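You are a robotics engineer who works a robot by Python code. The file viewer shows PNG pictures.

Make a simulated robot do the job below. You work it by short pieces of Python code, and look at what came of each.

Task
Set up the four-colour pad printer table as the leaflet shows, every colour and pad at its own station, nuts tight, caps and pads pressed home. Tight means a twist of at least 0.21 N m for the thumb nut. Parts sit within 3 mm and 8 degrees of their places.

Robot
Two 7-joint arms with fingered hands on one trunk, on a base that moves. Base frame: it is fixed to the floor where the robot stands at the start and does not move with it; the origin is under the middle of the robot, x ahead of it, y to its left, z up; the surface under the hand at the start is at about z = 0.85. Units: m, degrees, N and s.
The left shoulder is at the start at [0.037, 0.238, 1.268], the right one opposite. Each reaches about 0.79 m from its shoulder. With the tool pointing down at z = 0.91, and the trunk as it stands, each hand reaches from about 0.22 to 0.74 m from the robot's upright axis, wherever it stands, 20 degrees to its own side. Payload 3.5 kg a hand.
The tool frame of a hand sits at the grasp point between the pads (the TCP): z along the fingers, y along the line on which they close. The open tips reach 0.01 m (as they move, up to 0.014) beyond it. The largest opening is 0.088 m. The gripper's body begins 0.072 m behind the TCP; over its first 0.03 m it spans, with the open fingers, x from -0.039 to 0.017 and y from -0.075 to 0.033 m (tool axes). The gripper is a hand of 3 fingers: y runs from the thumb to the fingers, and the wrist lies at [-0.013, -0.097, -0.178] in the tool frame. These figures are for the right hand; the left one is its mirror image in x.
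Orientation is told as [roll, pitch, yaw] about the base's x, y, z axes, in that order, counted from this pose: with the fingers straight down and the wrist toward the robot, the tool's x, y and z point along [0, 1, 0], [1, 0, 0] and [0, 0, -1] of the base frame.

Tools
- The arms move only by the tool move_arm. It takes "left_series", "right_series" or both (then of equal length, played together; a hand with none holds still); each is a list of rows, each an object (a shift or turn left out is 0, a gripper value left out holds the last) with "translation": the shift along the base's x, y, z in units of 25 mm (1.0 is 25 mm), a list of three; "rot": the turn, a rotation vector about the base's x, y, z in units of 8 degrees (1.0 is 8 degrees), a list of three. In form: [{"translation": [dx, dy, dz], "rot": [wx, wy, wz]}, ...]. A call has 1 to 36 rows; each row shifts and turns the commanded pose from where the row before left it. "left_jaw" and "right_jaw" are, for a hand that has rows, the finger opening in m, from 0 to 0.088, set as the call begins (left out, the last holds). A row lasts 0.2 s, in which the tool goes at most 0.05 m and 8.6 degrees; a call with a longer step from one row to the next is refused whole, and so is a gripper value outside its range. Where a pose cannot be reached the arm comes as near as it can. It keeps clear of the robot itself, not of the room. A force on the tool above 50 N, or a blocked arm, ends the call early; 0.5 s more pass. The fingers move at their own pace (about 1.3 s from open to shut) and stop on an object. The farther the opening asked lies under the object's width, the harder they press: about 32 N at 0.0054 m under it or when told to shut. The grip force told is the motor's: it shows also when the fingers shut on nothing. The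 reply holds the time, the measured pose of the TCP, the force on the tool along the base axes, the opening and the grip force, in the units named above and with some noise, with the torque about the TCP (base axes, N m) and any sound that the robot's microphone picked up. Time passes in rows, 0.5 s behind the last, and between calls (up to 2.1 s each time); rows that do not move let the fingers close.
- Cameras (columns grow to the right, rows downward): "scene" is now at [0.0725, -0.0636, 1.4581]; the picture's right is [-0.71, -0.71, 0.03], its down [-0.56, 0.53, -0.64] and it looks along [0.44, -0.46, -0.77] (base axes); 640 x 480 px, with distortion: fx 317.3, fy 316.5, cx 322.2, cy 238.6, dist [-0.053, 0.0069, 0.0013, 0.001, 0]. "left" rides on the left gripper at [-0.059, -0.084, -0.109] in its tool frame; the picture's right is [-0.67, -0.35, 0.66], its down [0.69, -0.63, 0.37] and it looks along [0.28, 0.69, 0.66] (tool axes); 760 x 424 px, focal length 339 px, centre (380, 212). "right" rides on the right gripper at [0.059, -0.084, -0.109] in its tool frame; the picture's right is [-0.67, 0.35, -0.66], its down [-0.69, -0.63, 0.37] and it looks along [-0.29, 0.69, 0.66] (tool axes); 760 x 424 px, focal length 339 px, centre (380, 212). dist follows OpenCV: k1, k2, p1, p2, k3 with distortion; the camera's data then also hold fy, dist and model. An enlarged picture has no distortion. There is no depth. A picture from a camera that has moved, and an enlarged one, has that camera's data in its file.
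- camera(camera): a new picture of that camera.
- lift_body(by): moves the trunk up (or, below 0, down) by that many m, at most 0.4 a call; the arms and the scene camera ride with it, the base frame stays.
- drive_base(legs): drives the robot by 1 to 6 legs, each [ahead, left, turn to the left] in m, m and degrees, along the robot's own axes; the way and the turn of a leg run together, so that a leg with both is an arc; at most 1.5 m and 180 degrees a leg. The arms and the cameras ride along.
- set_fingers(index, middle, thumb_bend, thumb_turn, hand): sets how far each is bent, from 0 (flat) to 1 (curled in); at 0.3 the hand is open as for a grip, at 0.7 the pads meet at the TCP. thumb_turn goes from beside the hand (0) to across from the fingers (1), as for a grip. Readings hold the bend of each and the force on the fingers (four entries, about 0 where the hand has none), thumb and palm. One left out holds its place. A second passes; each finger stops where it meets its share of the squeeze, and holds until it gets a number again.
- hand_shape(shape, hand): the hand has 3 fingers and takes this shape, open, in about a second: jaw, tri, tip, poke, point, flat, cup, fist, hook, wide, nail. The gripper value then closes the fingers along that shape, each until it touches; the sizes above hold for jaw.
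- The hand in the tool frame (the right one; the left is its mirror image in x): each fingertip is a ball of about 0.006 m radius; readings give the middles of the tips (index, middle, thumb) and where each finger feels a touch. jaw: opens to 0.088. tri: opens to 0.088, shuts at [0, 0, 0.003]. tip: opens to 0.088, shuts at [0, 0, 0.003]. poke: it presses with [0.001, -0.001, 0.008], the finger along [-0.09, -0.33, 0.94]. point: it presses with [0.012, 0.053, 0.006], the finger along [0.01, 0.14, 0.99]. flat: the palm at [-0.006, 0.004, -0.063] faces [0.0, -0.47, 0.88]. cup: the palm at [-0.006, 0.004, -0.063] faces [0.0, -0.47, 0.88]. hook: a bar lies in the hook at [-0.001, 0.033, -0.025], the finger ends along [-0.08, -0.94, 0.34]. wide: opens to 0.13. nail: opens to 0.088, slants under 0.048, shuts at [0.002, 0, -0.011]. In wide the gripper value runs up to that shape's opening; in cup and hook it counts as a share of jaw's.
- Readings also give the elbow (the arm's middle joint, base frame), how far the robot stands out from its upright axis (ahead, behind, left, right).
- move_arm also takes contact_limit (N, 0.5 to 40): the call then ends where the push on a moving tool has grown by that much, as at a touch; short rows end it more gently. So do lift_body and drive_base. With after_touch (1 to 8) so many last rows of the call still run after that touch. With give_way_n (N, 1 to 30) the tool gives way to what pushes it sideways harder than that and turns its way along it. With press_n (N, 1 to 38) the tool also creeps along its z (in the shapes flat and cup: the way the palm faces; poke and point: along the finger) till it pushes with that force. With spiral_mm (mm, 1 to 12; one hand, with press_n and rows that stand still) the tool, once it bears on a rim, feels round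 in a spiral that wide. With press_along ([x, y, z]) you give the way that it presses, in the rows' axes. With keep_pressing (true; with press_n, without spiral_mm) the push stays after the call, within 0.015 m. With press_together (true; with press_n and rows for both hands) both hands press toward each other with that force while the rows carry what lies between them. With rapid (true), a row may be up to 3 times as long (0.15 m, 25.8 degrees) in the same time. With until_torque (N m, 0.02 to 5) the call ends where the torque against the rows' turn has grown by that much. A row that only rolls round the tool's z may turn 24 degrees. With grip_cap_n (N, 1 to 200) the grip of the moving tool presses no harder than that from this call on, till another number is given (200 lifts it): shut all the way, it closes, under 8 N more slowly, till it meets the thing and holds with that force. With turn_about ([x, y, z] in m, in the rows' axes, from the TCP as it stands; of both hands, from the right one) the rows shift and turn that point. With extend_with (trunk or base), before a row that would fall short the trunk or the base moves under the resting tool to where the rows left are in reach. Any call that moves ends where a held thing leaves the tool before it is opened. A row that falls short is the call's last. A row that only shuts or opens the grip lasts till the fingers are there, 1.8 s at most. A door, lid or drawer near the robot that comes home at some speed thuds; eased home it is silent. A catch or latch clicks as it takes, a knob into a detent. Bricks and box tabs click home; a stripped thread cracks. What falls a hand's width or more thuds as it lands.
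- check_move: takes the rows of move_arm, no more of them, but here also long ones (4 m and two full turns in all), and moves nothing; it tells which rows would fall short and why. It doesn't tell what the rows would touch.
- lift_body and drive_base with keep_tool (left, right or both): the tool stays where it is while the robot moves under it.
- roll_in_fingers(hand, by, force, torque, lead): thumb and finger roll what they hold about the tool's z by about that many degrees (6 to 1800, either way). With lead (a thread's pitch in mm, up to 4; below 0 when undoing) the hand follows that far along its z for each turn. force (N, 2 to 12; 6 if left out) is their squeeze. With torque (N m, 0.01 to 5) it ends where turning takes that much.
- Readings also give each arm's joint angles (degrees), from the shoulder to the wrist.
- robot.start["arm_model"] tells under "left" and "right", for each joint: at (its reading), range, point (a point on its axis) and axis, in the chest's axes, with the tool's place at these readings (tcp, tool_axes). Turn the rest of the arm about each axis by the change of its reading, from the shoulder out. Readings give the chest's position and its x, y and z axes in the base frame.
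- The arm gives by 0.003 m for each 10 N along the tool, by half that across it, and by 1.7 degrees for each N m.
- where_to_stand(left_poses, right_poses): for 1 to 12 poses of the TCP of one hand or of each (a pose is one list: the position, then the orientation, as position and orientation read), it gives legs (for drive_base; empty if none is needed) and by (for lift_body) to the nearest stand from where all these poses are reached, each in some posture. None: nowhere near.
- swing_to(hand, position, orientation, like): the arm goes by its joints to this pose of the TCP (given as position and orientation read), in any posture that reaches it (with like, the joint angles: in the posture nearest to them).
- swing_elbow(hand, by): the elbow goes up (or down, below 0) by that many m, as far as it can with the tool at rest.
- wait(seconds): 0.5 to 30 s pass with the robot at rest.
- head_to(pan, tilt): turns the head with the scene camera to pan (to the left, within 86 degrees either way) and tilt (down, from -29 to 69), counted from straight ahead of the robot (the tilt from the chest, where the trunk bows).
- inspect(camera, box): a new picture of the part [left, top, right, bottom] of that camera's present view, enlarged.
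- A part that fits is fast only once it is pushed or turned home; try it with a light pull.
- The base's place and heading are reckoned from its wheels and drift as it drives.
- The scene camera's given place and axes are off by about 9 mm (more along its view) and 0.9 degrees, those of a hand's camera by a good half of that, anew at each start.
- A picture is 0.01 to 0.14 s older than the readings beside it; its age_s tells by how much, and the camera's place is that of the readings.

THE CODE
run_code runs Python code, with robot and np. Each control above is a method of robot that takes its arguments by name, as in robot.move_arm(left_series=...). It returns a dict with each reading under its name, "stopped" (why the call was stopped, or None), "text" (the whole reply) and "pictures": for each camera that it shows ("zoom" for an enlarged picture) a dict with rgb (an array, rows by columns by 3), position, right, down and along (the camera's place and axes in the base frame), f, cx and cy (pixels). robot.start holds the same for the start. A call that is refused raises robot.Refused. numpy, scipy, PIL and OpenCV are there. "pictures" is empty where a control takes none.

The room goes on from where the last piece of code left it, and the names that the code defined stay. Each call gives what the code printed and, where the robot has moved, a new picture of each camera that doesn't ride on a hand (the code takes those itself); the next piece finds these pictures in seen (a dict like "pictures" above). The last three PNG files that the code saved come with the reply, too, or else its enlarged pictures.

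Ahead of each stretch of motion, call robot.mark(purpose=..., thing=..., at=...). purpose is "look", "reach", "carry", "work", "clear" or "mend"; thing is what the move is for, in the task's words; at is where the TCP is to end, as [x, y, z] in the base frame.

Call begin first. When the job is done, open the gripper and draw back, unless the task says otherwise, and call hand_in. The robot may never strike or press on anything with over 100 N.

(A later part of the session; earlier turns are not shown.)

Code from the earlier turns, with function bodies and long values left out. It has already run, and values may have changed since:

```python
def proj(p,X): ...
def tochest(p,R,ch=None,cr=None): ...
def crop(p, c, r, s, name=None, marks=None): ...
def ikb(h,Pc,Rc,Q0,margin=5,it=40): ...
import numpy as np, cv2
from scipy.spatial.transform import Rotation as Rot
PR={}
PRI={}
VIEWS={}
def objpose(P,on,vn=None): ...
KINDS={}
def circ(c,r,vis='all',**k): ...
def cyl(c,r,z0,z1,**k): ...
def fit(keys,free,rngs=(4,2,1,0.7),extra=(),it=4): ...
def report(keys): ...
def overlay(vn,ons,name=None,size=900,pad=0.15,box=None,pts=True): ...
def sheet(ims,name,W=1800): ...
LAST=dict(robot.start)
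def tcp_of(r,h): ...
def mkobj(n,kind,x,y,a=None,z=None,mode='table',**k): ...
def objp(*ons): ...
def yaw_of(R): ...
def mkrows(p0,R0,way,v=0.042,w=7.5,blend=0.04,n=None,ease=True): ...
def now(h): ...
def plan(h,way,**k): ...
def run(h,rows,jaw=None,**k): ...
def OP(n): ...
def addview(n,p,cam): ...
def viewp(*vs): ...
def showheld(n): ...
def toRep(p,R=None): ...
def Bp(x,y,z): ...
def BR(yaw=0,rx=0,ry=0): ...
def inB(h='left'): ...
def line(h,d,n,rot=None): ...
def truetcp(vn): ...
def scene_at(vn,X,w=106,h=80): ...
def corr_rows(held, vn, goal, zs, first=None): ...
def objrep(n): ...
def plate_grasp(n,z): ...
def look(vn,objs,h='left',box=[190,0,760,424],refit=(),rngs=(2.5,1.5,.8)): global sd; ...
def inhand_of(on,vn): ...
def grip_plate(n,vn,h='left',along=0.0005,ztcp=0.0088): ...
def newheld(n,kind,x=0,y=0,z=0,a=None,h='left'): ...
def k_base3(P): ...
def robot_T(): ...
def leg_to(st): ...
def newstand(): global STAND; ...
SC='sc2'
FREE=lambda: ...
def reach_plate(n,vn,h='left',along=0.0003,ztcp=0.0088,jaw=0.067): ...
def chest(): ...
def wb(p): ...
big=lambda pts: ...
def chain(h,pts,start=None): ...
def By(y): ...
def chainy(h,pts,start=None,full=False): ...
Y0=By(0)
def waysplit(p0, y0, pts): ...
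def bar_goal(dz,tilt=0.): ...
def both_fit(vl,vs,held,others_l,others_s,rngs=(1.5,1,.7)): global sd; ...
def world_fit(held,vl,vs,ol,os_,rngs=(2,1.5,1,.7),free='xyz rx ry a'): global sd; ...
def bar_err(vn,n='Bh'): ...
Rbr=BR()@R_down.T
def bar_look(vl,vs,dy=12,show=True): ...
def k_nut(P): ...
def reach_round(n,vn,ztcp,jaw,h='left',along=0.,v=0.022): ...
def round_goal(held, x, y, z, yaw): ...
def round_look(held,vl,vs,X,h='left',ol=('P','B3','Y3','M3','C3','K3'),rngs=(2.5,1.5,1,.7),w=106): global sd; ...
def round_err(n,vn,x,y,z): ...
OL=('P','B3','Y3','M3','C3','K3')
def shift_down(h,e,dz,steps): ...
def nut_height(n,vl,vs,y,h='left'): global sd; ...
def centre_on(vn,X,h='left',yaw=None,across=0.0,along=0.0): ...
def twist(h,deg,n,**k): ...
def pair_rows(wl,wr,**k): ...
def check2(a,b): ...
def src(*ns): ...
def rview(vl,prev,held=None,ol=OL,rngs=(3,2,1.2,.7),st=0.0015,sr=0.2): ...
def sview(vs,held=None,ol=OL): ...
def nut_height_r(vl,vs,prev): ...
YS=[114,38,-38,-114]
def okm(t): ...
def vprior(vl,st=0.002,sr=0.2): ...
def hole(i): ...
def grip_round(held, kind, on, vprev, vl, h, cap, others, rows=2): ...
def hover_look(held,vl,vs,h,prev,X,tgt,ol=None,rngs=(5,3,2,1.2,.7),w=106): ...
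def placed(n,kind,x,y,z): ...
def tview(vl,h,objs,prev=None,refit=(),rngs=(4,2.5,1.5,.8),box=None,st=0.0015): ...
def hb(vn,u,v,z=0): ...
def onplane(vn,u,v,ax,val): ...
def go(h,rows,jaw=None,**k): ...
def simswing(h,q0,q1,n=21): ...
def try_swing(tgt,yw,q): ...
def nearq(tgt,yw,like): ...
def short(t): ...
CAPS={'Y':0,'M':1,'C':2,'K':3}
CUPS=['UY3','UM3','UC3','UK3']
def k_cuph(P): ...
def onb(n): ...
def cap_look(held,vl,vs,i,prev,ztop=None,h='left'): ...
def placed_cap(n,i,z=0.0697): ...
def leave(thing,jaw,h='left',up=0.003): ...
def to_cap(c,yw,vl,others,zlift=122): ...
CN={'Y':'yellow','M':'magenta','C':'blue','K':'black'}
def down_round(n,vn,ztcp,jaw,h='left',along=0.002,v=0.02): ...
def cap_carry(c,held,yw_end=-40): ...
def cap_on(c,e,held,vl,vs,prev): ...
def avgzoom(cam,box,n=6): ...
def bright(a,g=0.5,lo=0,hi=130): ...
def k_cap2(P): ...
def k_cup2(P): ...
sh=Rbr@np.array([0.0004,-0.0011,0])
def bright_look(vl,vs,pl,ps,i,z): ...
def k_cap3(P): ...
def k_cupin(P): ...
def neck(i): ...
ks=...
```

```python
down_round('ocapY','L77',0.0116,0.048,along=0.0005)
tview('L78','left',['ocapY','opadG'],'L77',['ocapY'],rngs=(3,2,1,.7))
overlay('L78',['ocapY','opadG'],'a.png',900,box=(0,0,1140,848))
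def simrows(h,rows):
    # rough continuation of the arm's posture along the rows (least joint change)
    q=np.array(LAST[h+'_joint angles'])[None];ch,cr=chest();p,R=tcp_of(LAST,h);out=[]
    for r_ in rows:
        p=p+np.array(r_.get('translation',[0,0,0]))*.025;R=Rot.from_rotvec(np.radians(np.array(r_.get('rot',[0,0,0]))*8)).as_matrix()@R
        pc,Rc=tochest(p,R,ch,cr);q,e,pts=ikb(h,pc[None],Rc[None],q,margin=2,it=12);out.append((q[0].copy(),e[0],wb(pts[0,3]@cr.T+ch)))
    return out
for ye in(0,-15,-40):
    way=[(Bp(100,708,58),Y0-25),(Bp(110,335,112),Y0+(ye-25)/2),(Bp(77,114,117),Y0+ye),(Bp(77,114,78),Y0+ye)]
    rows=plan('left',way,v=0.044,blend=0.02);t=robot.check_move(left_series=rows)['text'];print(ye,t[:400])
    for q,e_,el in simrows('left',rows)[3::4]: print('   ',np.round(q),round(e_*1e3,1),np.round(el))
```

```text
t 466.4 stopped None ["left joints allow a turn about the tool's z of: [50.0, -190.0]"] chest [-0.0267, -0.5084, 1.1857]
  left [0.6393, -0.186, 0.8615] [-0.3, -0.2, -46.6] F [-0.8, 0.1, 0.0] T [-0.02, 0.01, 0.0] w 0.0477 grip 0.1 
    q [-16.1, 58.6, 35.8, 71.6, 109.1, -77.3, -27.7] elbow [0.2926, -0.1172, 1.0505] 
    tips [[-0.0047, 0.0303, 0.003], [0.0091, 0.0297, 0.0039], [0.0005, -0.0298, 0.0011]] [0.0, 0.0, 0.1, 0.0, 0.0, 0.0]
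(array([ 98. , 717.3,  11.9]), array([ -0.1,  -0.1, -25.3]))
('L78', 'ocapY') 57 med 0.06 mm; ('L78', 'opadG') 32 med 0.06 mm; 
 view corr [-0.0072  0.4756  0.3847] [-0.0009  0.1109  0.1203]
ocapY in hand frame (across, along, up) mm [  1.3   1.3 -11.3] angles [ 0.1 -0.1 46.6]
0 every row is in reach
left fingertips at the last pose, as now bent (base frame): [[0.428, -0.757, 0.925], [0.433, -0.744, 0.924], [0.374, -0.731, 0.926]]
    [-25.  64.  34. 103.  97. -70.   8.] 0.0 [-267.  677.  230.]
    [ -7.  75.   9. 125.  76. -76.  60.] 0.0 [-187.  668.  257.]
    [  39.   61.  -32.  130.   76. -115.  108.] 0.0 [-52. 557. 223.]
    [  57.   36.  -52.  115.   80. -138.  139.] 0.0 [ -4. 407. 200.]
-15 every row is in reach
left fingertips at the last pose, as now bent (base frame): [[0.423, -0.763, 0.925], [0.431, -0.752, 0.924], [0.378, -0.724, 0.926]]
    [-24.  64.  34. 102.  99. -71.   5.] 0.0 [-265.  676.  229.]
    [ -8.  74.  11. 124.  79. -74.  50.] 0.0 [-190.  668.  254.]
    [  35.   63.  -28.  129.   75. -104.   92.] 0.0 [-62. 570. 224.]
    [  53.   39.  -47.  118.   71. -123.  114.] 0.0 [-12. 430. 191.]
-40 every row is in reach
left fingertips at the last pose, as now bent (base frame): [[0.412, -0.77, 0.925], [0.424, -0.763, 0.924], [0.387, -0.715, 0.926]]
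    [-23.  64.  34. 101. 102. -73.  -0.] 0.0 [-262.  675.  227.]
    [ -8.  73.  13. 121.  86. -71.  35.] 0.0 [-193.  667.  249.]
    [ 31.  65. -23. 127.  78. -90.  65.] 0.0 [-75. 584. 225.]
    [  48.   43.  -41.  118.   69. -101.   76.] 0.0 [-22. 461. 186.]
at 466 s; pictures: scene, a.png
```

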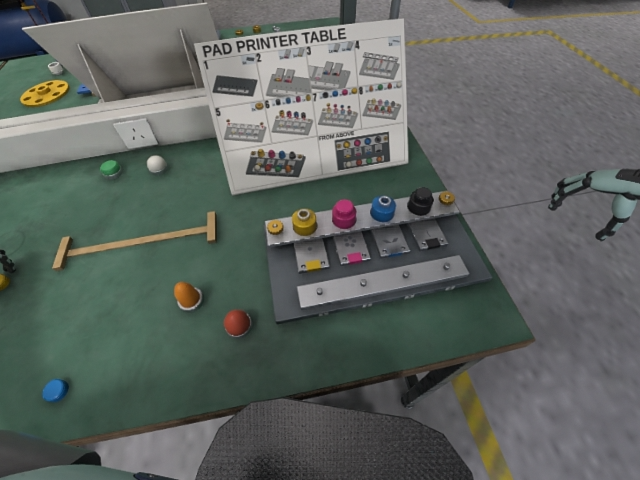

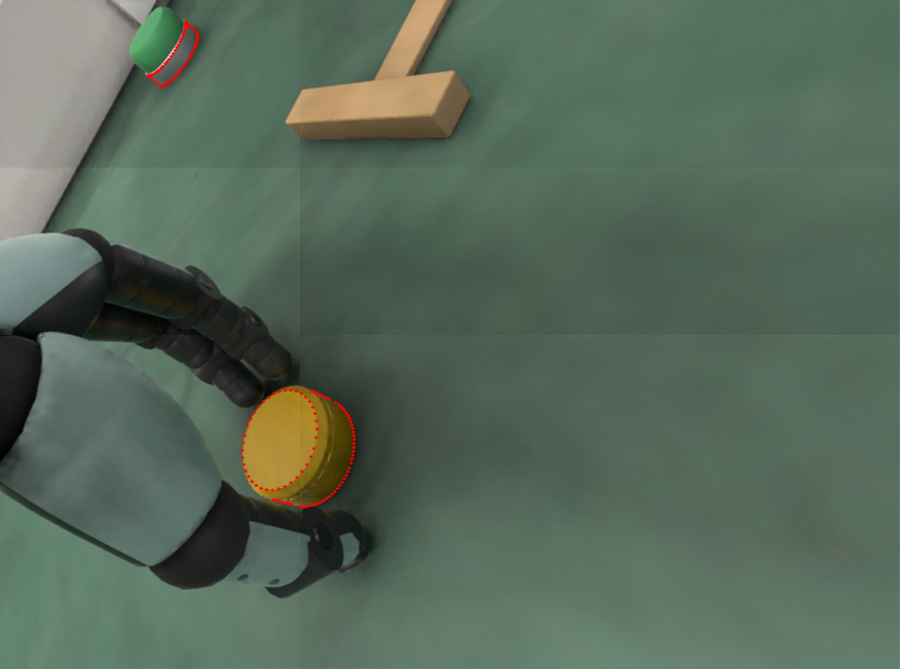

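```python
grip_round('PY','cap','ocapY','L78','L79','left',18,('opadG',))
THUMB=[(-900,-300),(0,0),(150,275),(175,286),(290,290),(318,272),(365,282),(410,286),(445,310),(462,360),(465,400),(440,440),(300,700),(-900,700)]
def thumbmask(vn):
    v=VIEWS[vn];r_=VIEWS['L74'];q=np.array(THUMB,float);q=(q-[r_['cx'],r_['cy']])/r_['f']*v['f']+[v['cx'],v['cy']]
    m=np.zeros(v['rgb'].shape[:2],np.uint8);cv2.fillPoly(m,[q.astype(np.int32)],1);v['mask']=m>0
def cap_look2(held,vl,vs,i,prev,h='left'):
    e1=cap_look(held,vl,vs,i,prev)
    vz=vl+'z';p=avgzoom('left',[290,222,490,334],3);p['rgb']=np.clip(p['rgb'],0,255).astype(np.uint8);addview(vz,p,'left');thumbmask(vz)
    VIEWS[vz]['p']=VIEWS[vl]['p'];VIEWS[vz]['R']=VIEWS[vl]['R'];VIEWS[vz]['tcp']=VIEWS[vl]['tcp']
    for k_ in viewp(vz): PR[k_]=PR[k_.replace(vz,vl)];PRI[k_]=(PR[k_],0.0003 if '.t' in k_ else 0.001)
    VIEWS[vz]['held']=[held]
    fit([(vz,held)],objp(held),rngs=(1.5,1,.6));showheld(held)
    fit([(vz,CUPS[i])],viewp(vz),rngs=(1,.6));report([(vz,held),(vz,CUPS[i])])
    e2=round_err(held,vz,*neck(i))
    n=held+'w';R,p=objpose(PR,held,vz);mkobj(n,'cap',p[0],p[1],None,p[2]-PR['zt']);PRI[n+'.z']=(PR[n+'.z'],0.001)
    for v in(vz,vs): VIEWS[v]['held']=[n]
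    sd=fit([(vz,n),(vs,n)],objp(n),rngs=(1.2,.8,.5));report([(vz,n),(vs,n)]);e3=round_err(n,vz,*neck(i));print('  sd',[round(sd[n+'.'+a]*1e3,2) for a in'xyz'])
    sheet([overlay(vz,[n,CUPS[i]],None,1000,box=(120,60,680,424)),overlay(vs,[n,CUPS[i]],None,780,box=(180,100,480,380))],'a.png')
    return e2,e3
def cap_carry(c,held,yw_end=-40,mxs=None):
    i=CAPS[c];p=wb(now('left')[0]);y0=yaw_of(now('left')[1])-Y0
    g,R=round_goal(held,neck(i)[0]+0.0012,neck(i)[1]-0.0008,0.0845,yw_end)
    robot.mark(purpose='carry',thing='%s cap to the %s cup'%(CN[c],CN[c]),at=[float(x) for x in g-[0,0,.015]])
    d=np.array([77,300])-p[:2];d=d/np.linalg.norm(d)*10
    for mx in mxs:
        way=[(Bp(p[0]+d[0],p[1]+d[1],58),Y0+y0),(Bp(mx,335,112),Y0+(y0+yw_end)/2),(g+[0,0,.022],R),(g,R)]
        rows=plan('left',way,v=0.044,blend=0.02)
        t=robot.check_move(left_series=rows+line('left',[0,0,-.016],2))['text'].split('\n')[0]
        if t.startswith('every'): break
        print(mx,t)
    go('left',rows)
cap_carry('Y','PY',-10,(90,110,140))
e2,e3=cap_look2('PY','L80','S53',0,'L49')
```

```text
t 468.0 stopped None ['left_mean force: [0.03, -0.03, -0.02]', 'left_touch: [[-0.0033, 0.0137, 0.003], [0.0079, 0.0139, 0.0046], [-0.0004, -0.0158, 0.0021]]', 'right_mean force: [-0.09, -0.08, -0.12]', "left joints allow a turn about the tool's z of: [50.0, -190.0]"] chest [-0.0266, -0.5084, 1.1857]
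  left [0.6394, -0.1858, 0.8616] [-0.3, -0.2, -46.6] F [-0.1, -0.2, -0.2] T [0.02, -0.02, -0.01] w 0.0242 grip 12.6 
    q [-16.2, 58.7, 35.8, 71.6, 109.1, -77.3, -27.7] elbow [0.2926, -0.1172, 1.0505] 
    tips [[-0.0054, 0.0184, 0.0027], [0.0086, 0.0165, 0.0041], [0.0006, -0.0199, 0.0019]] [6.1, 5.3, 0.0, 0.1, 11.2, 0.1]
('L79', 'ocapY') 33 med 0.04 mm; 
PY [  0.3   0.6 -11.3]
t 472.3 stopped None ['left_touch: [[-0.0043, 0.0145, 0.0031], [0.0075, 0.0138, 0.0047], [0.0001, -0.016, 0.003]]', "left joints allow a turn about the tool's z of: [180.0, -20.0]"] chest [-0.0266, -0.5122, 1.1844]
  left [0.4016, -0.7419, 0.9453] [-0.2, 0.0, -31.2] F [-0.4, 0.2, 0.4] T [-0.04, 0.03, 0.01] w 0.0229 grip 13.0 
    q [54.0, 38.0, -47.4, 117.9, 74.4, -129.5, 122.5] elbow [0.4312, -0.4222, 1.0442] 
    tips [[-0.0054, 0.0173, 0.0033], [0.0086, 0.0165, 0.0041], [-0.0001, -0.0194, 0.0032]] [6.5, 5.4, 0.0, 0.0, 11.2, 0.1]
(array([ 77.5, 113.5,  94.8]), array([ -0.1,   0.2, -10. ]))
PY xyz mm [  0.03   0.99 -11.31] rx,ry,a [-0.35  0.08  0.  ] sd [0.0, 0.0, 0.0]
('L80', 'B3') 105 med 0.18 mm; ('L80', 'Y3') 56 med 0.33 mm; ('L80', 'M3') 124 med 0.12 mm; ('L80', 'C3') 14 med 0.11 mm; ('L80', 'UY3') 26 med 0.08 mm; ('L80', 'UM3') 31 med 0.41 mm; ('L80', 'UC3') 69 med 0.11 mm; 
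 view corr [-0.6795  1.257  -0.7326] [-0.0093  0.1514  0.015 ] true tcp [ 76.5 114.6  95. ]
  offset mm [-0.95  0.14  5.35] lean [0.4 0.4]
PY xyz mm [ -0.05   0.95 -11.49] rx,ry,a [-0.61  0.31  0.  ] sd [0.0, 0.0, 0.0]
('L80z', 'PY') 44 med 0.09 mm; ('L80z', 'UY3') 50 med 0.03 mm; 
  offset mm [-1.03  0.16  5.18] lean [0.7 0.6]
('L80z', 'PYw') 44 med 0.14 mm; ('S53', 'PYw') 40 med 0.10 mm; 
  offset mm [-0.7   0.35  4.89] lean [0. 0.]
  sd [np.float64(0.54), np.float64(0.21), np.float64(0.62)]
at 472 s; pictures: scene, a.png
```

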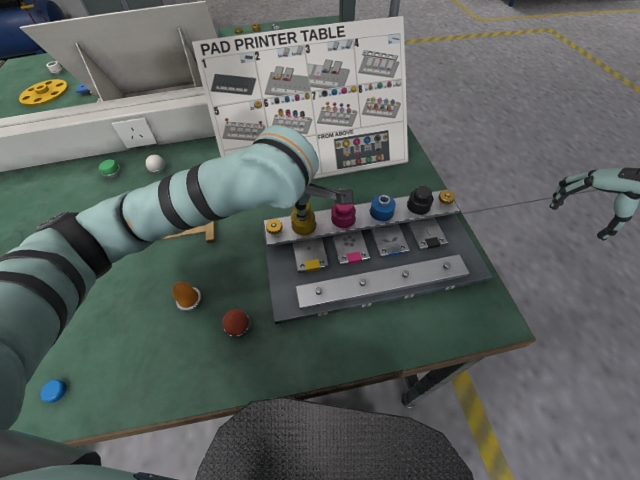

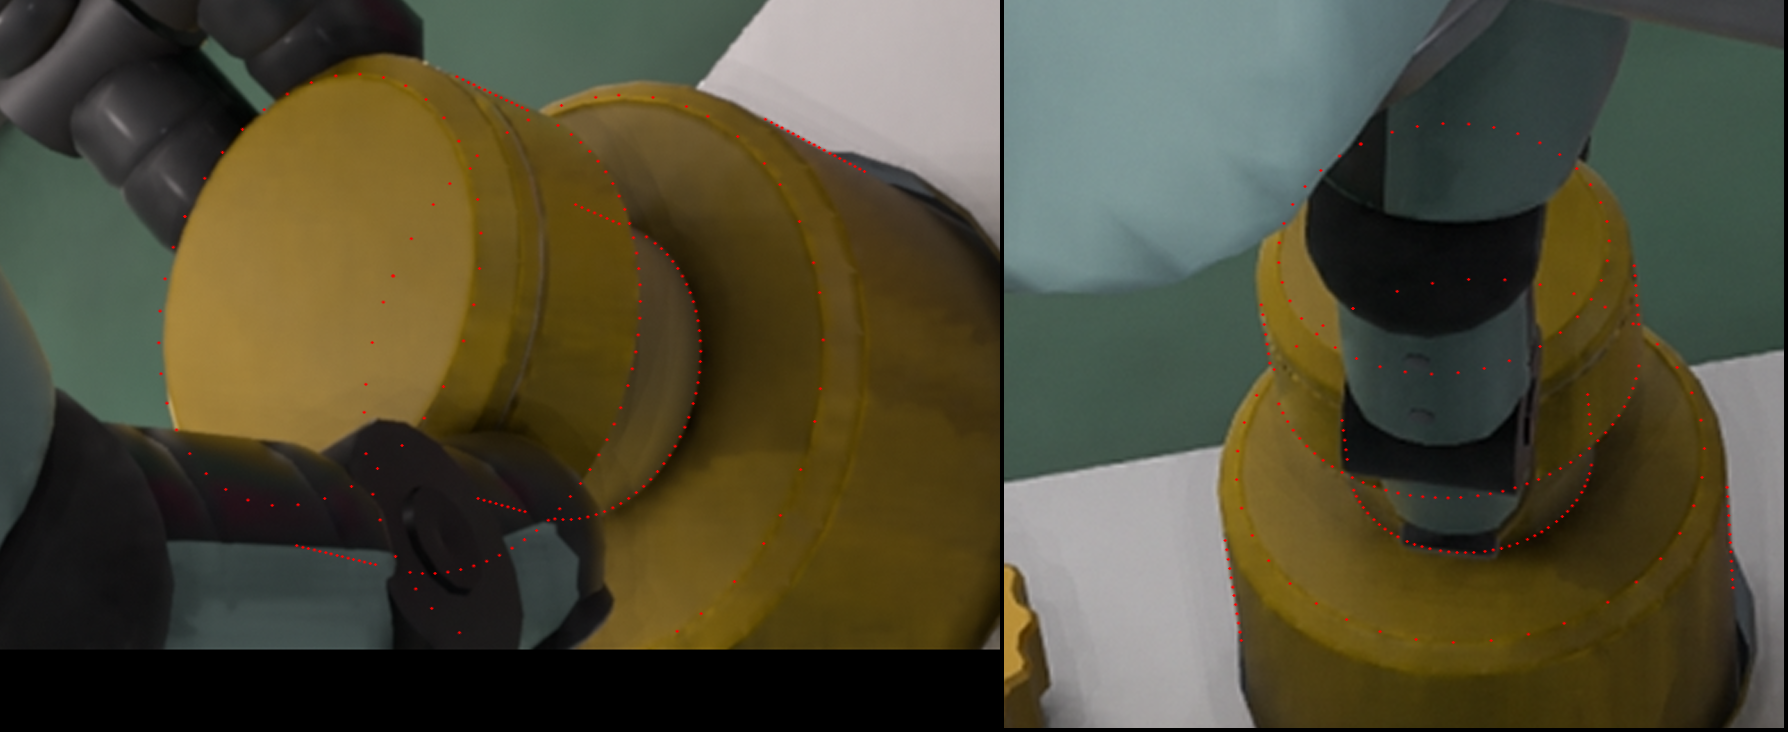

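```python
def cap_down(c,e):
    z0=inB('left')[0][2];d=e[2]+0.010+0.001-0.002;n=max(3,int(round(d/0.003)))
    r=go('left',shift_down('left',e,0.002,[d/n]*n),contact_limit=5)
    sunk=z0-inB('left')[0][2]-e[2]*1e3;snap_='snap' in r['text'];print('sunk past the rim',round(sunk,1),'snap',snap_)
    if sunk>3:
        robot.mark(purpose='work',thing='press the %s cap home'%CN[c],at=[float(x) for x in now('left')[0]-[0,0,max(0,10-sunk)*1e-3]])
        r=run('left',[{}]*(4 if snap_ else 6),press_n=12);snap_=snap_ or 'snap' in r['text']
        print('sunk past the rim',round(z0-inB('left')[0][2]-e[2]*1e3,1),'snap',snap_)
    return snap_
ok=cap_down('Y',(e2+e3)/2)
e2,e3=cap_look2('PY','L81','S54',0,'L80')
```

```text
t 474.0 stopped None ['left_touch: [[-0.005, 0.0143, 0.0025], [0.0073, 0.0139, 0.0039], [-0.0008, -0.0162, 0.002]]', "left joints allow a turn about the tool's z of: [190.0, -20.0]"] chest [-0.0271, -0.512, 1.1844]
  left [0.4028, -0.7428, 0.9296] [-0.1, -0.1, -31.2] F [0.0, -0.5, 2.3] T [-0.04, -0.05, 0.02] w 0.0242 grip 17.7 
    q [52.5, 37.6, -48.4, 116.9, 70.5, -126.4, 120.4] elbow [0.4273, -0.4184, 1.033] 
    tips [[-0.0054, 0.0173, 0.0033], [0.0086, 0.0165, 0.0041], [-0.0011, -0.0202, 0.0015]] [7.4, 6.3, 0.0, 0.0, 12.6, 0.0]
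(array([ 77.5, 113.3,  79.1]), array([ -0.1,   0. , -10. ]))
sunk past the rim 10.7 snap False
t 475.4 stopped None ['left_mean force: [0.53, 0.16, 9.73]', 'left_touch: [[-0.0037, 0.0135, 0.0029], [0.0081, 0.0134, 0.0031], [0.0002, -0.0168, 0.002]]', 'right_mean force: [-0.13, -0.04, -0.06]', "left joints allow a turn about the tool's z of: [190.0, -20.0]", 'heard: snap'] chest [-0.0274, -0.5091, 1.1833]
  left [0.403, -0.7427, 0.9291] [-0.3, -0.1, -31.3] F [0.4, 0.8, 11.0] T [-0.03, -0.01, -0.01] w 0.0234 grip 17.8 
    q [52.3, 37.5, -48.4, 116.7, 69.9, -125.9, 120.0] elbow [0.424, -0.419, 1.033] 
    tips [[-0.0054, 0.0173, 0.0033], [0.0089, 0.0162, 0.003], [-0.0011, -0.0202, 0.0015]] [10.1, 8.1, 0.1, 0.0, 16.8, 0.0]
sunk past the rim 11.4 snap True
PY xyz mm [  0.86   1.44 -11.  ] rx,ry,a [ 0.05 -0.08  0.  ] sd [0.0, 0.0, 0.0]
('L81', 'B3') 107 med 0.15 mm; ('L81', 'Y3') 49 med 0.19 mm; ('L81', 'M3') 123 med 0.12 mm; ('L81', 'C3') 14 med 0.19 mm; ('L81', 'UY3') 19 med 0.08 mm; ('L81', 'UM3') 25 med 0.22 mm; ('L81', 'UC3') 55 med 0.14 mm; 
 view corr [-1.6873  2.7783 -1.4123] [0.0555 0.1496 0.1269] true tcp [ 77.2 114.3  79.2]
  offset mm [  0.71   0.1  -10.22] lean [-0.1  0.3]
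PY xyz mm [  0.77   1.44 -10.97] rx,ry,a [ 0.15 -0.13  0.  ] sd [0.0, 0.0, 0.0]
('L81z', 'PY') 51 med 0.06 mm; ('L81z', 'UY3') 26 med 0.05 mm; 
  offset mm [  0.62   0.14 -10.19] lean [-0.2  0.2]
('L81z', 'PYw') 51 med 0.08 mm; ('S54', 'PYw') 39 med 0.06 mm; 
  offset mm [ 0.06 -0.03 -9.67] lean [0. 0.]
  sd [np.float64(0.53), np.float64(0.19), np.float64(0.57)]
at 475 s; pictures: scene, a.png
```

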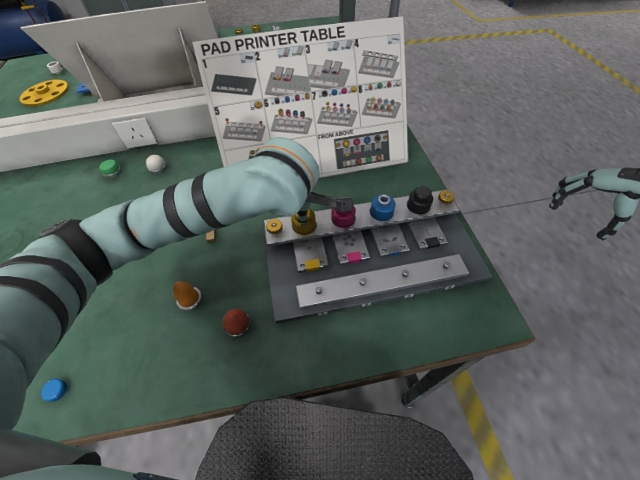

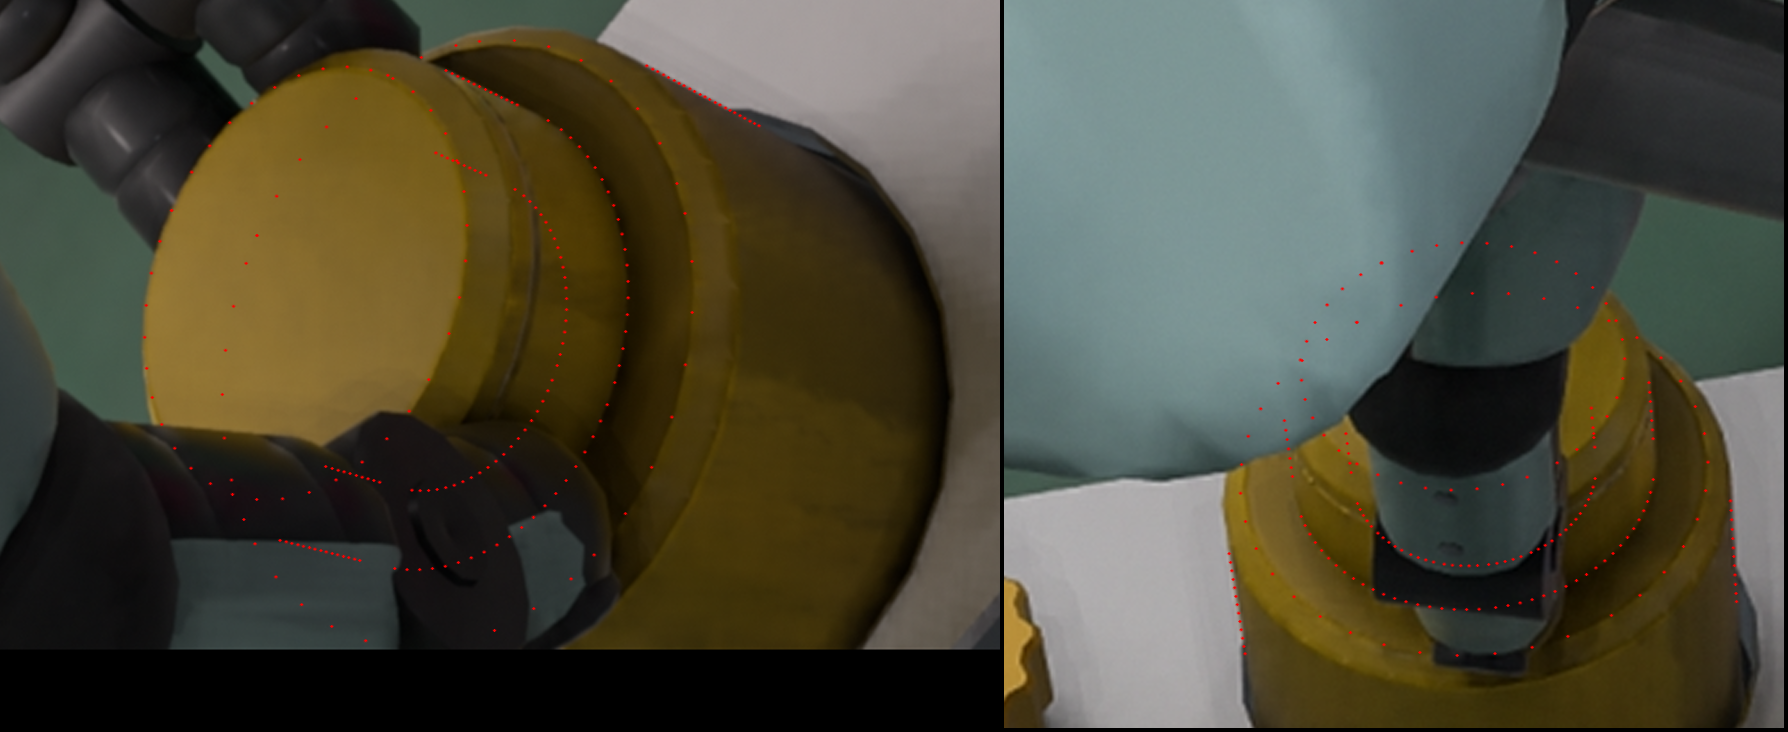

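```python
placed_cap('PY3',0,0.0688)
b_=wb(toRep(OP('ocapC'))[0]);p0,R0_=now('left');y0=yaw_of(R0_)
for yw in(-40,-55,-70,-90):
  for mx in(40,90):
    mid=(Bp(mx,345,120),Y0+(yw-25)/2)
    way=[(Bp(77,114,120),y0),mid,(Bp(b_[0],b_[1],58),Y0+yw)]
    back=[(Bp(b_[0],b_[1],11),Y0+yw),(Bp(b_[0],b_[1],60),Y0+yw),mid,(Bp(77,-38,120),Y0-30),(Bp(77,-38,78),Y0-30)]
    print(yw,mx,short(chainy('left',way+back)),'|',short(robot.check_move(left_series=mkrows(p0,R0_,way+back[:1],v=0.046,blend=0.025))['text']))
    if mx==40:
        S=simrows('left',mkrows(p0,R0_,way+back[:1],v=0.046,blend=0.025))
        for q,e_,el in S[3::4]+S[-1:]: print('   ',np.round(q),round(e_*1e3,1),np.round(el))
```

```text
-40 40 (row 7: joint 1, 2 at its end (1 is at the shoulder); short by 0.229 m | ok
    [  35.   61.  -28.  137.   78. -111.   96.] 0.0 [-63. 565. 214.]
    [-64.  93.  46. 142.  66. -41.  52.] 12.1 [-236.  684.  394.]
    [-64.  40.  45. 136. 106. -62. -22.] 0.0 [-471.  637.  276.]
    [-60.  36.  38. 131. 102. -61. -28.] 0.0 [-474.  625.  247.]
-40 90 ok | ok
-55 40 ok | ok
    [  34.   62.  -26.  137.   78. -107.   90.] 0.0 [-66. 569. 215.]
    [-32.  70.  29. 141.  90. -69.  26.] 0.0 [-271.  687.  262.]
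    [-59.  42.  46. 132. 118. -74. -34.] 0.0 [-453.  644.  260.]
    [-55.  38.  40. 127. 113. -74. -40.] 0.0 [-456.  631.  232.]
-55 90 ok | ok
-70 40 ok | ok
    [  36.   60.  -28.  135.   78. -108.   89.] 0.0 [-58. 556. 211.]
    [-23.  74.  23. 137.  96. -69.  21.] 0.0 [-234.  682.  265.]
    [-52.  49.  45. 132. 122. -81. -32.] 0.0 [-407.  664.  252.]
    [-52.  41.  39. 123. 122. -85. -48.] 0.0 [-433.  642.  225.]
-70 90 ok | ok
-90 40 ok | ok
    [  40.   56.  -31.  133.   78. -110.   90.] 0.0 [-47. 537. 206.]
    [ -3.  77.   8. 132.  99. -72.  21.] 0.0 [-174.  663.  262.]
    [-43.  58.  40. 130. 127. -86. -31.] 0.0 [-344.  680.  246.]
    [-47.  47.  37. 119. 131. -99. -57.] 0.0 [-399.  657.  224.]
    [-47.  47.  37. 119. 131. -99. -57.] 0.0 [-399.  657.  224.]
-90 90 ok | ok
at 475 s; pictures: scene
```

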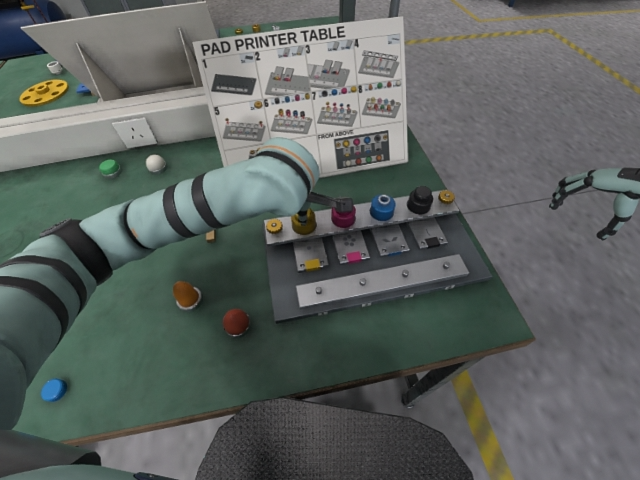

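```python
def leave(thing,jaw,h='left',up=0.003):
    p0,R0_=now(h);robot.mark(purpose='clear',thing=thing,at=[float(x) for x in p0+[0,0,.04]])
    r=run(h,(line(h,[0,0,up],1) if up else [])+[{}]*3,jaw=jaw)
    if r[h+'_width']<jaw-0.012: run(h,[{}],jaw=jaw)
leave('yellow cap',0.05,up=0.004)
to_cap('C',-70,'L82',['opadO','opadR2'])
```

```text
t 476.7 stopped None ['left_mean force: [0.45, 0.25, 1.72]', 'right_mean force: [0.0, 0.11, 0.08]', "left joints allow a turn about the tool's z of: [190.0, -20.0]"] chest [-0.0267, -0.5115, 1.1838]
  left [0.4026, -0.7428, 0.9265] [-0.1, 0.0, -31.2] F [-0.6, 0.2, -0.2] T [0.02, 0.0, 0.0] w 0.0492 grip 0.0 
    q [52.2, 37.5, -48.5, 116.9, 70.2, -126.3, 120.5] elbow [0.4267, -0.42, 1.0313] 
    tips [[-0.0052, 0.0305, 0.0022], [0.0089, 0.0335, 0.0026], [-0.0003, -0.0311, 0.0028]] [0.0, 0.0, 0.0, 0.0, 0.0, 0.1]
every row is in reach
t 480.7 stopped None ["left joints allow a turn about the tool's z of: [170.0, -50.0]"] chest [-0.0269, -0.5084, 1.1848]
  left [0.3673, -0.2626, 0.9084] [-0.1, -0.1, -90.6] F [0.0, 0.5, 0.0] T [0.01, 0.0, 0.0] w 0.0513 grip 0.0 
    q [-51.3, 40.1, 48.5, 127.1, 129.1, -94.7, -39.0] elbow [0.1145, -0.0649, 1.0766] 
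    tips [[-0.0046, 0.0322, 0.0034], [0.0089, 0.0324, 0.0032], [0.0002, -0.0314, 0.0035]] [0.1, 0.0, 0.1, 0.0, 0.1, 0.0]
(array([-126. ,  548.1,   57.5]), array([  0. ,  -0.1, -69.5]))
('L82', 'ocapC') 56 med 0.07 mm; ('L82', 'opadO') 23 med 0.07 mm; ('L82', 'opadR2') 24 med 0.12 mm; 
 view corr [ 0.1833  1.5503 -1.0847] [0.0263 0.0368 0.0295]
ocapC in hand frame (across, along, up) mm [  2.3  -2.2 -57.4] angles [ 0.1  0.  90.7]
at 481 s; pictures: scene, a.png
```

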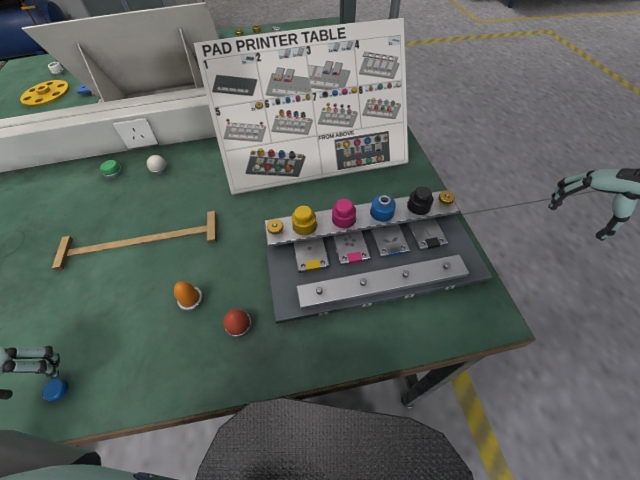

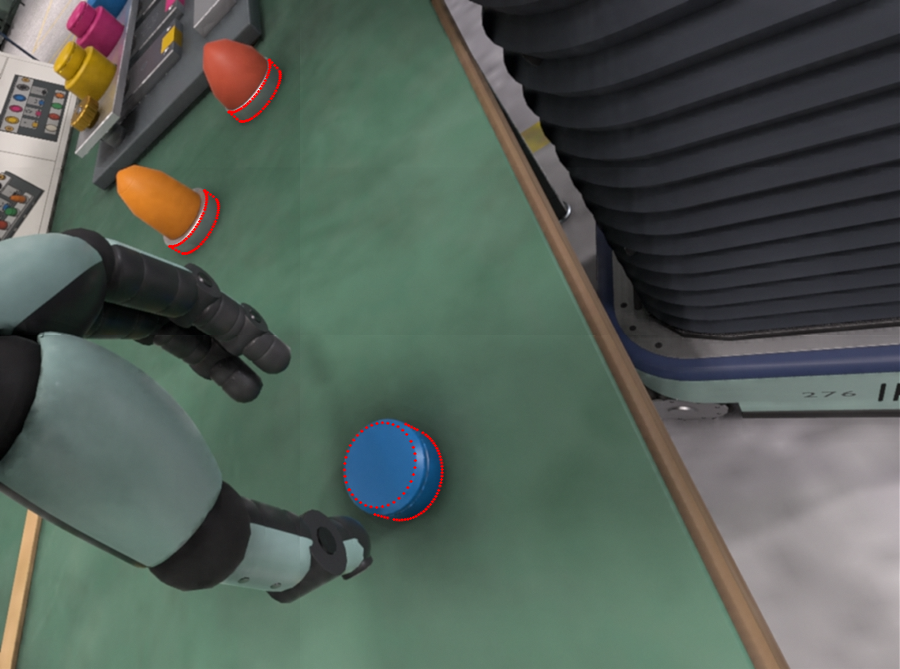

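```python
down_round('ocapC','L82',0.0116,0.048,along=0.0005)
tview('L83','left',['ocapC','opadO','opadR2'],'L82',['ocapC'],rngs=(3,2,1,.7))
grip_round('PC','cap','ocapC','L83','L84','left',18,('opadO','opadR2'))
cap_carry('C','PC',-20,(50,80,110))
e2,e3=cap_look2('PC','L85','S55',2,'L60')
```

```text
t 482.0 stopped None ["left joints allow a turn about the tool's z of: [180.0, -60.0]"] chest [-0.0268, -0.5085, 1.1848]
  left [0.3661, -0.2655, 0.8634] [0.1, 0.1, -90.7] F [0.3, 0.3, 0.0] T [-0.01, 0.02, 0.02] w 0.0474 grip 0.1 
    q [-47.6, 36.0, 41.9, 124.3, 121.6, -93.7, -43.0] elbow [0.105, -0.083, 1.0476] 
    tips [[-0.0052, 0.0302, 0.0031], [0.0091, 0.0296, 0.0028], [0.0001, -0.0302, 0.0022]] [0.1, 0.0, 0.0, 0.0, 0.0, 0.1]
(array([-127.6,  545.5,   12.4]), array([  0.2,   0.3, -69.5]))
('L83', 'ocapC') 49 med 0.06 mm; ('L83', 'opadO') 25 med 0.15 mm; ('L83', 'opadR2') 30 med 0.07 mm; 
 view corr [-0.9924  0.9294 -0.7203] [0.0852 0.0806 0.062 ]
ocapC in hand frame (across, along, up) mm [ -0.7  -0.2 -13.1] angles [-0.3  0.2 90.8]
t 483.8 stopped None ['left_mean force: [-0.14, 0.02, -0.02]', 'left_touch: [[-0.0042, 0.0152, 0.0032], [0.0082, 0.0145, 0.0031], [0.0003, -0.0163, 0.0023]]', 'right_mean force: [0.0, -0.15, 0.19]', "left joints allow a turn about the tool's z of: [180.0, -60.0]"] chest [-0.0269, -0.5085, 1.1848]
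  left [0.366, -0.2655, 0.8635] [0.1, 0.2, -90.7] F [0.2, -0.9, 0.3] T [0.0, 0.03, -0.03] w 0.0232 grip 18.2 
    q [-47.6, 36.0, 41.9, 124.3, 121.6, -93.7, -43.0] elbow [0.103, -0.0836, 1.0516] 
    tips [[-0.0034, 0.0182, 0.0031], [0.0095, 0.0169, 0.0025], [-0.0003, -0.0186, 0.0032]] [11.1, 6.4, 0.0, 0.0, 16.8, 0.0]
('L84', 'ocapC') 33 med 0.06 mm; 
PC [  0.5   1.  -13.2]
t 488.6 stopped None ['left_touch: [[-0.0056, 0.0137, 0.0028], [0.0079, 0.0145, 0.003], [0.0017, -0.0163, 0.0023]]', "left joints allow a turn about the tool's z of: [130.0, -50.0]"] chest [-0.0266, -0.5114, 1.1851]
  left [0.3459, -0.8876, 0.9478] [-0.2, -0.2, -41.6] F [0.6, 0.5, -0.2] T [0.01, -0.01, 0.01] w 0.023 grip 18.0 
    q [66.5, 15.4, -50.9, 89.6, 62.3, -115.5, 105.0] elbow [0.3756, -0.548, 1.0537] 
    tips [[-0.0059, 0.0174, 0.0033], [0.0084, 0.018, 0.0021], [0.0006, -0.019, 0.0015]] [10.5, 7.0, 0.0, 0.0, 17.1, 0.1]
(array([ 78.2, -41.9,  96.4]), array([ -0.2,  -0.2, -20.4]))
PC xyz mm [  0.52   1.47 -13.17] rx,ry,a [-0.37 -0.08  0.  ] sd [0.0, 0.0, 0.0]
('L85', 'P') 18 med 0.06 mm; ('L85', 'B3') 121 med 0.14 mm; ('L85', 'C3') 71 med 0.21 mm; ('L85', 'K3') 111 med 0.09 mm; ('L85', 'UM3') 22 med 0.39 mm; ('L85', 'UC3') 31 med 0.05 mm; ('L85', 'UK3') 36 med 0.21 mm; 
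 view corr [-0.3239  0.779  -2.5777] [-0.0625  0.0509  0.1176] true tcp [ 76.1 -41.1  97.9]
  offset mm [ 0.16 -2.08  6.36] lean [0.  0.5]
PC xyz mm [  0.44   1.44 -13.4 ] rx,ry,a [-0.64  0.27  0.  ] sd [0.0, 0.0, 0.0]
('L85z', 'PC') 52 med 0.08 mm; ('L85z', 'UC3') 54 med 0.02 mm; 
  offset mm [ 0.09 -2.09  6.15] lean [0.5 0.6]
('L85z', 'PCw') 50 med 0.09 mm; ('S55', 'PCw') 46 med 0.14 mm; 
  offset mm [ 0.45 -1.96  5.84] lean [0. 0.]
  sd [np.float64(0.37), np.float64(0.25), np.float64(0.46)]
at 489 s; pictures: scene, a.png
```

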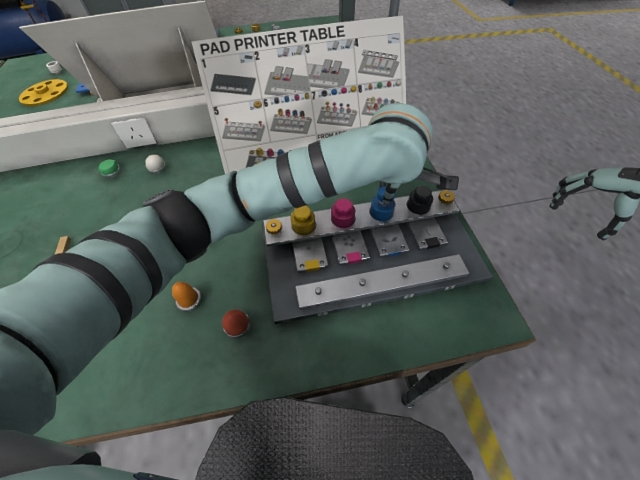

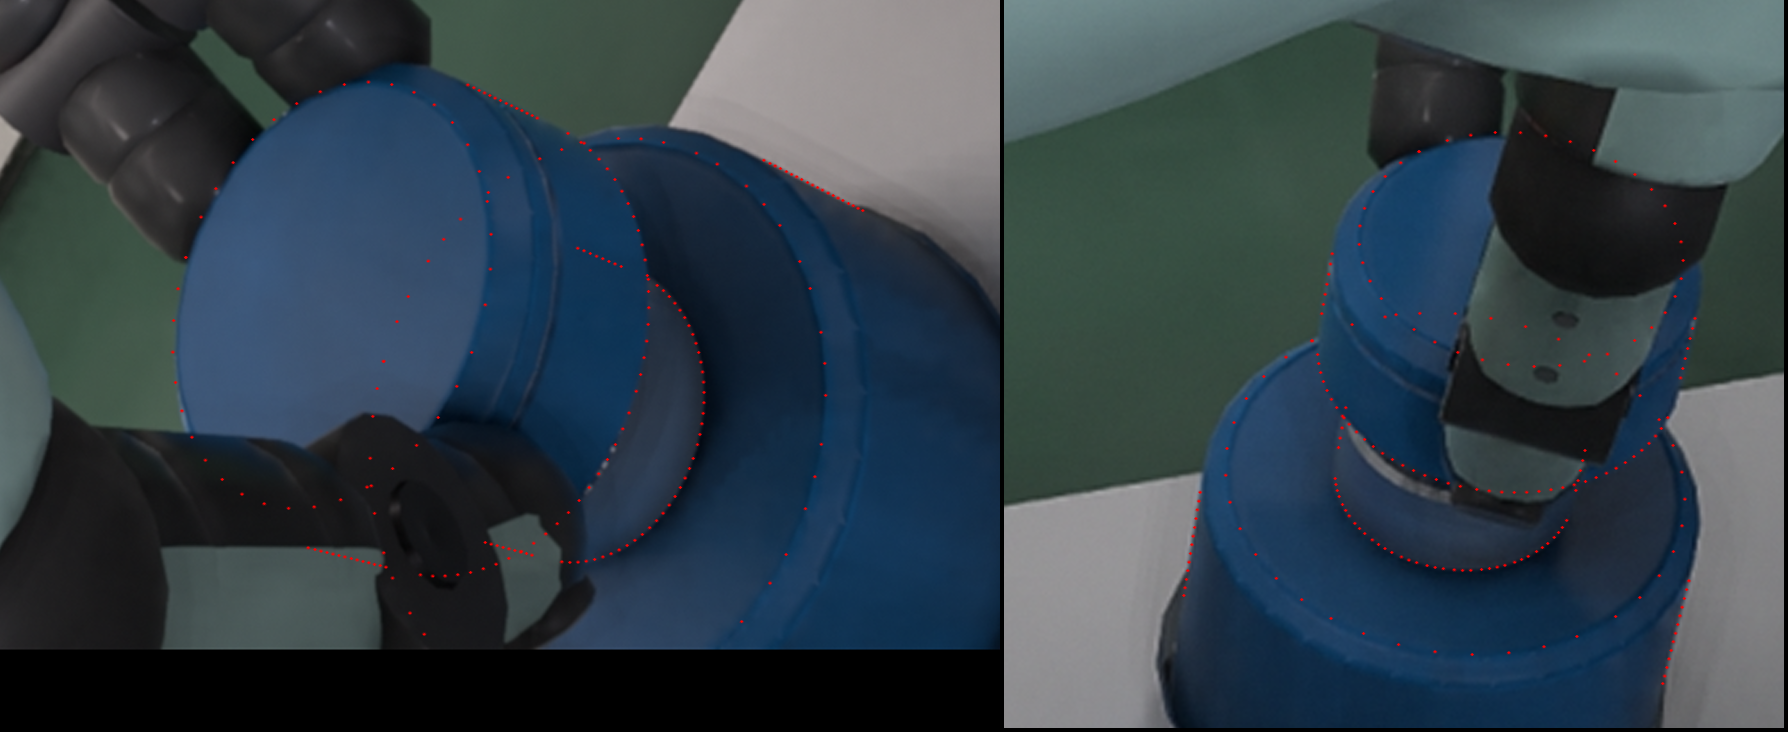

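```python
ok=cap_down('C',(e2+e3)/2)
e2,e3=cap_look2('PC','L86','S56',2,'L85')
```

```text
t 490.1 stopped stopped in row 5 (left hand): the force on the tool changed by as much as was asked; the commanded pose now lies on the row's line, as far along as the tool got ['left_touch: [[-0.0046, 0.0138, 0.0029], [0.0092, 0.0146, 0.0026], [0.0014, -0.016, 0.0024]]', "left joints allow a turn about the tool's z of: [130.0, -50.0]", "stopped in row 5 (left hand): the force on the tool changed by as much as was asked; the commanded pose now lies on the row's line, as far along as the tool got"] chest [-0.0266, -0.5115, 1.185]
  left [0.347, -0.8848, 0.943] [-0.2, -0.2, -41.6] F [0.6, -0.4, 1.5] T [-0.07, 0.01, 0.0] w 0.0223 grip 18.2 
    q [65.6, 15.7, -51.3, 90.2, 61.5, -115.0, 104.8] elbow [0.377, -0.5428, 1.051] 
    tips [[-0.0059, 0.0174, 0.0033], [0.0084, 0.018, 0.0021], [0.0001, -0.0199, 0.0021]] [11.0, 6.7, 0.0, 0.0, 16.1, 0.0]
(array([ 76.7, -38.3,  91.4]), array([ -0.1,  -0.2, -20.4]))
sunk past the rim -1.0 snap False
PC xyz mm [  0.23   1.36 -13.2 ] rx,ry,a [-0.64 -0.18  0.  ] sd [0.0, 0.0, 0.0]
('L86', 'P') 16 med 0.05 mm; ('L86', 'B3') 104 med 0.17 mm; ('L86', 'M3') 2 med 0.40 mm; ('L86', 'C3') 78 med 0.21 mm; ('L86', 'K3') 114 med 0.11 mm; ('L86', 'UM3') 23 med 0.21 mm; ('L86', 'UC3') 27 med 0.13 mm; ('L86', 'UK3') 35 med 0.26 mm; 
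 view corr [ 0.14   -0.0402 -0.9999] [-0.0707  0.0788  0.1463] true tcp [ 75.7 -38.4  91.9]
  offset mm [-0.53  0.61  0.28] lean [0.  0.7]
PC xyz mm [  0.29   1.3  -13.35] rx,ry,a [-0.91 -0.12  0.  ] sd [0.0, 0.0, 0.0]
('L86z', 'PC') 59 med 0.05 mm; ('L86z', 'UC3') 49 med 0.03 mm; 
  offset mm [-0.44  0.47  0.17] lean [0.2 0.9]
('L86z', 'PCw') 57 med 0.08 mm; ('S56', 'PCw') 36 med 0.14 mm; 
  offset mm [-0.23  0.66 -0.15] lean [0. 0.]
  sd [np.float64(0.42), np.float64(0.25), np.float64(0.51)]
at 490 s; pictures: scene, a.png
```

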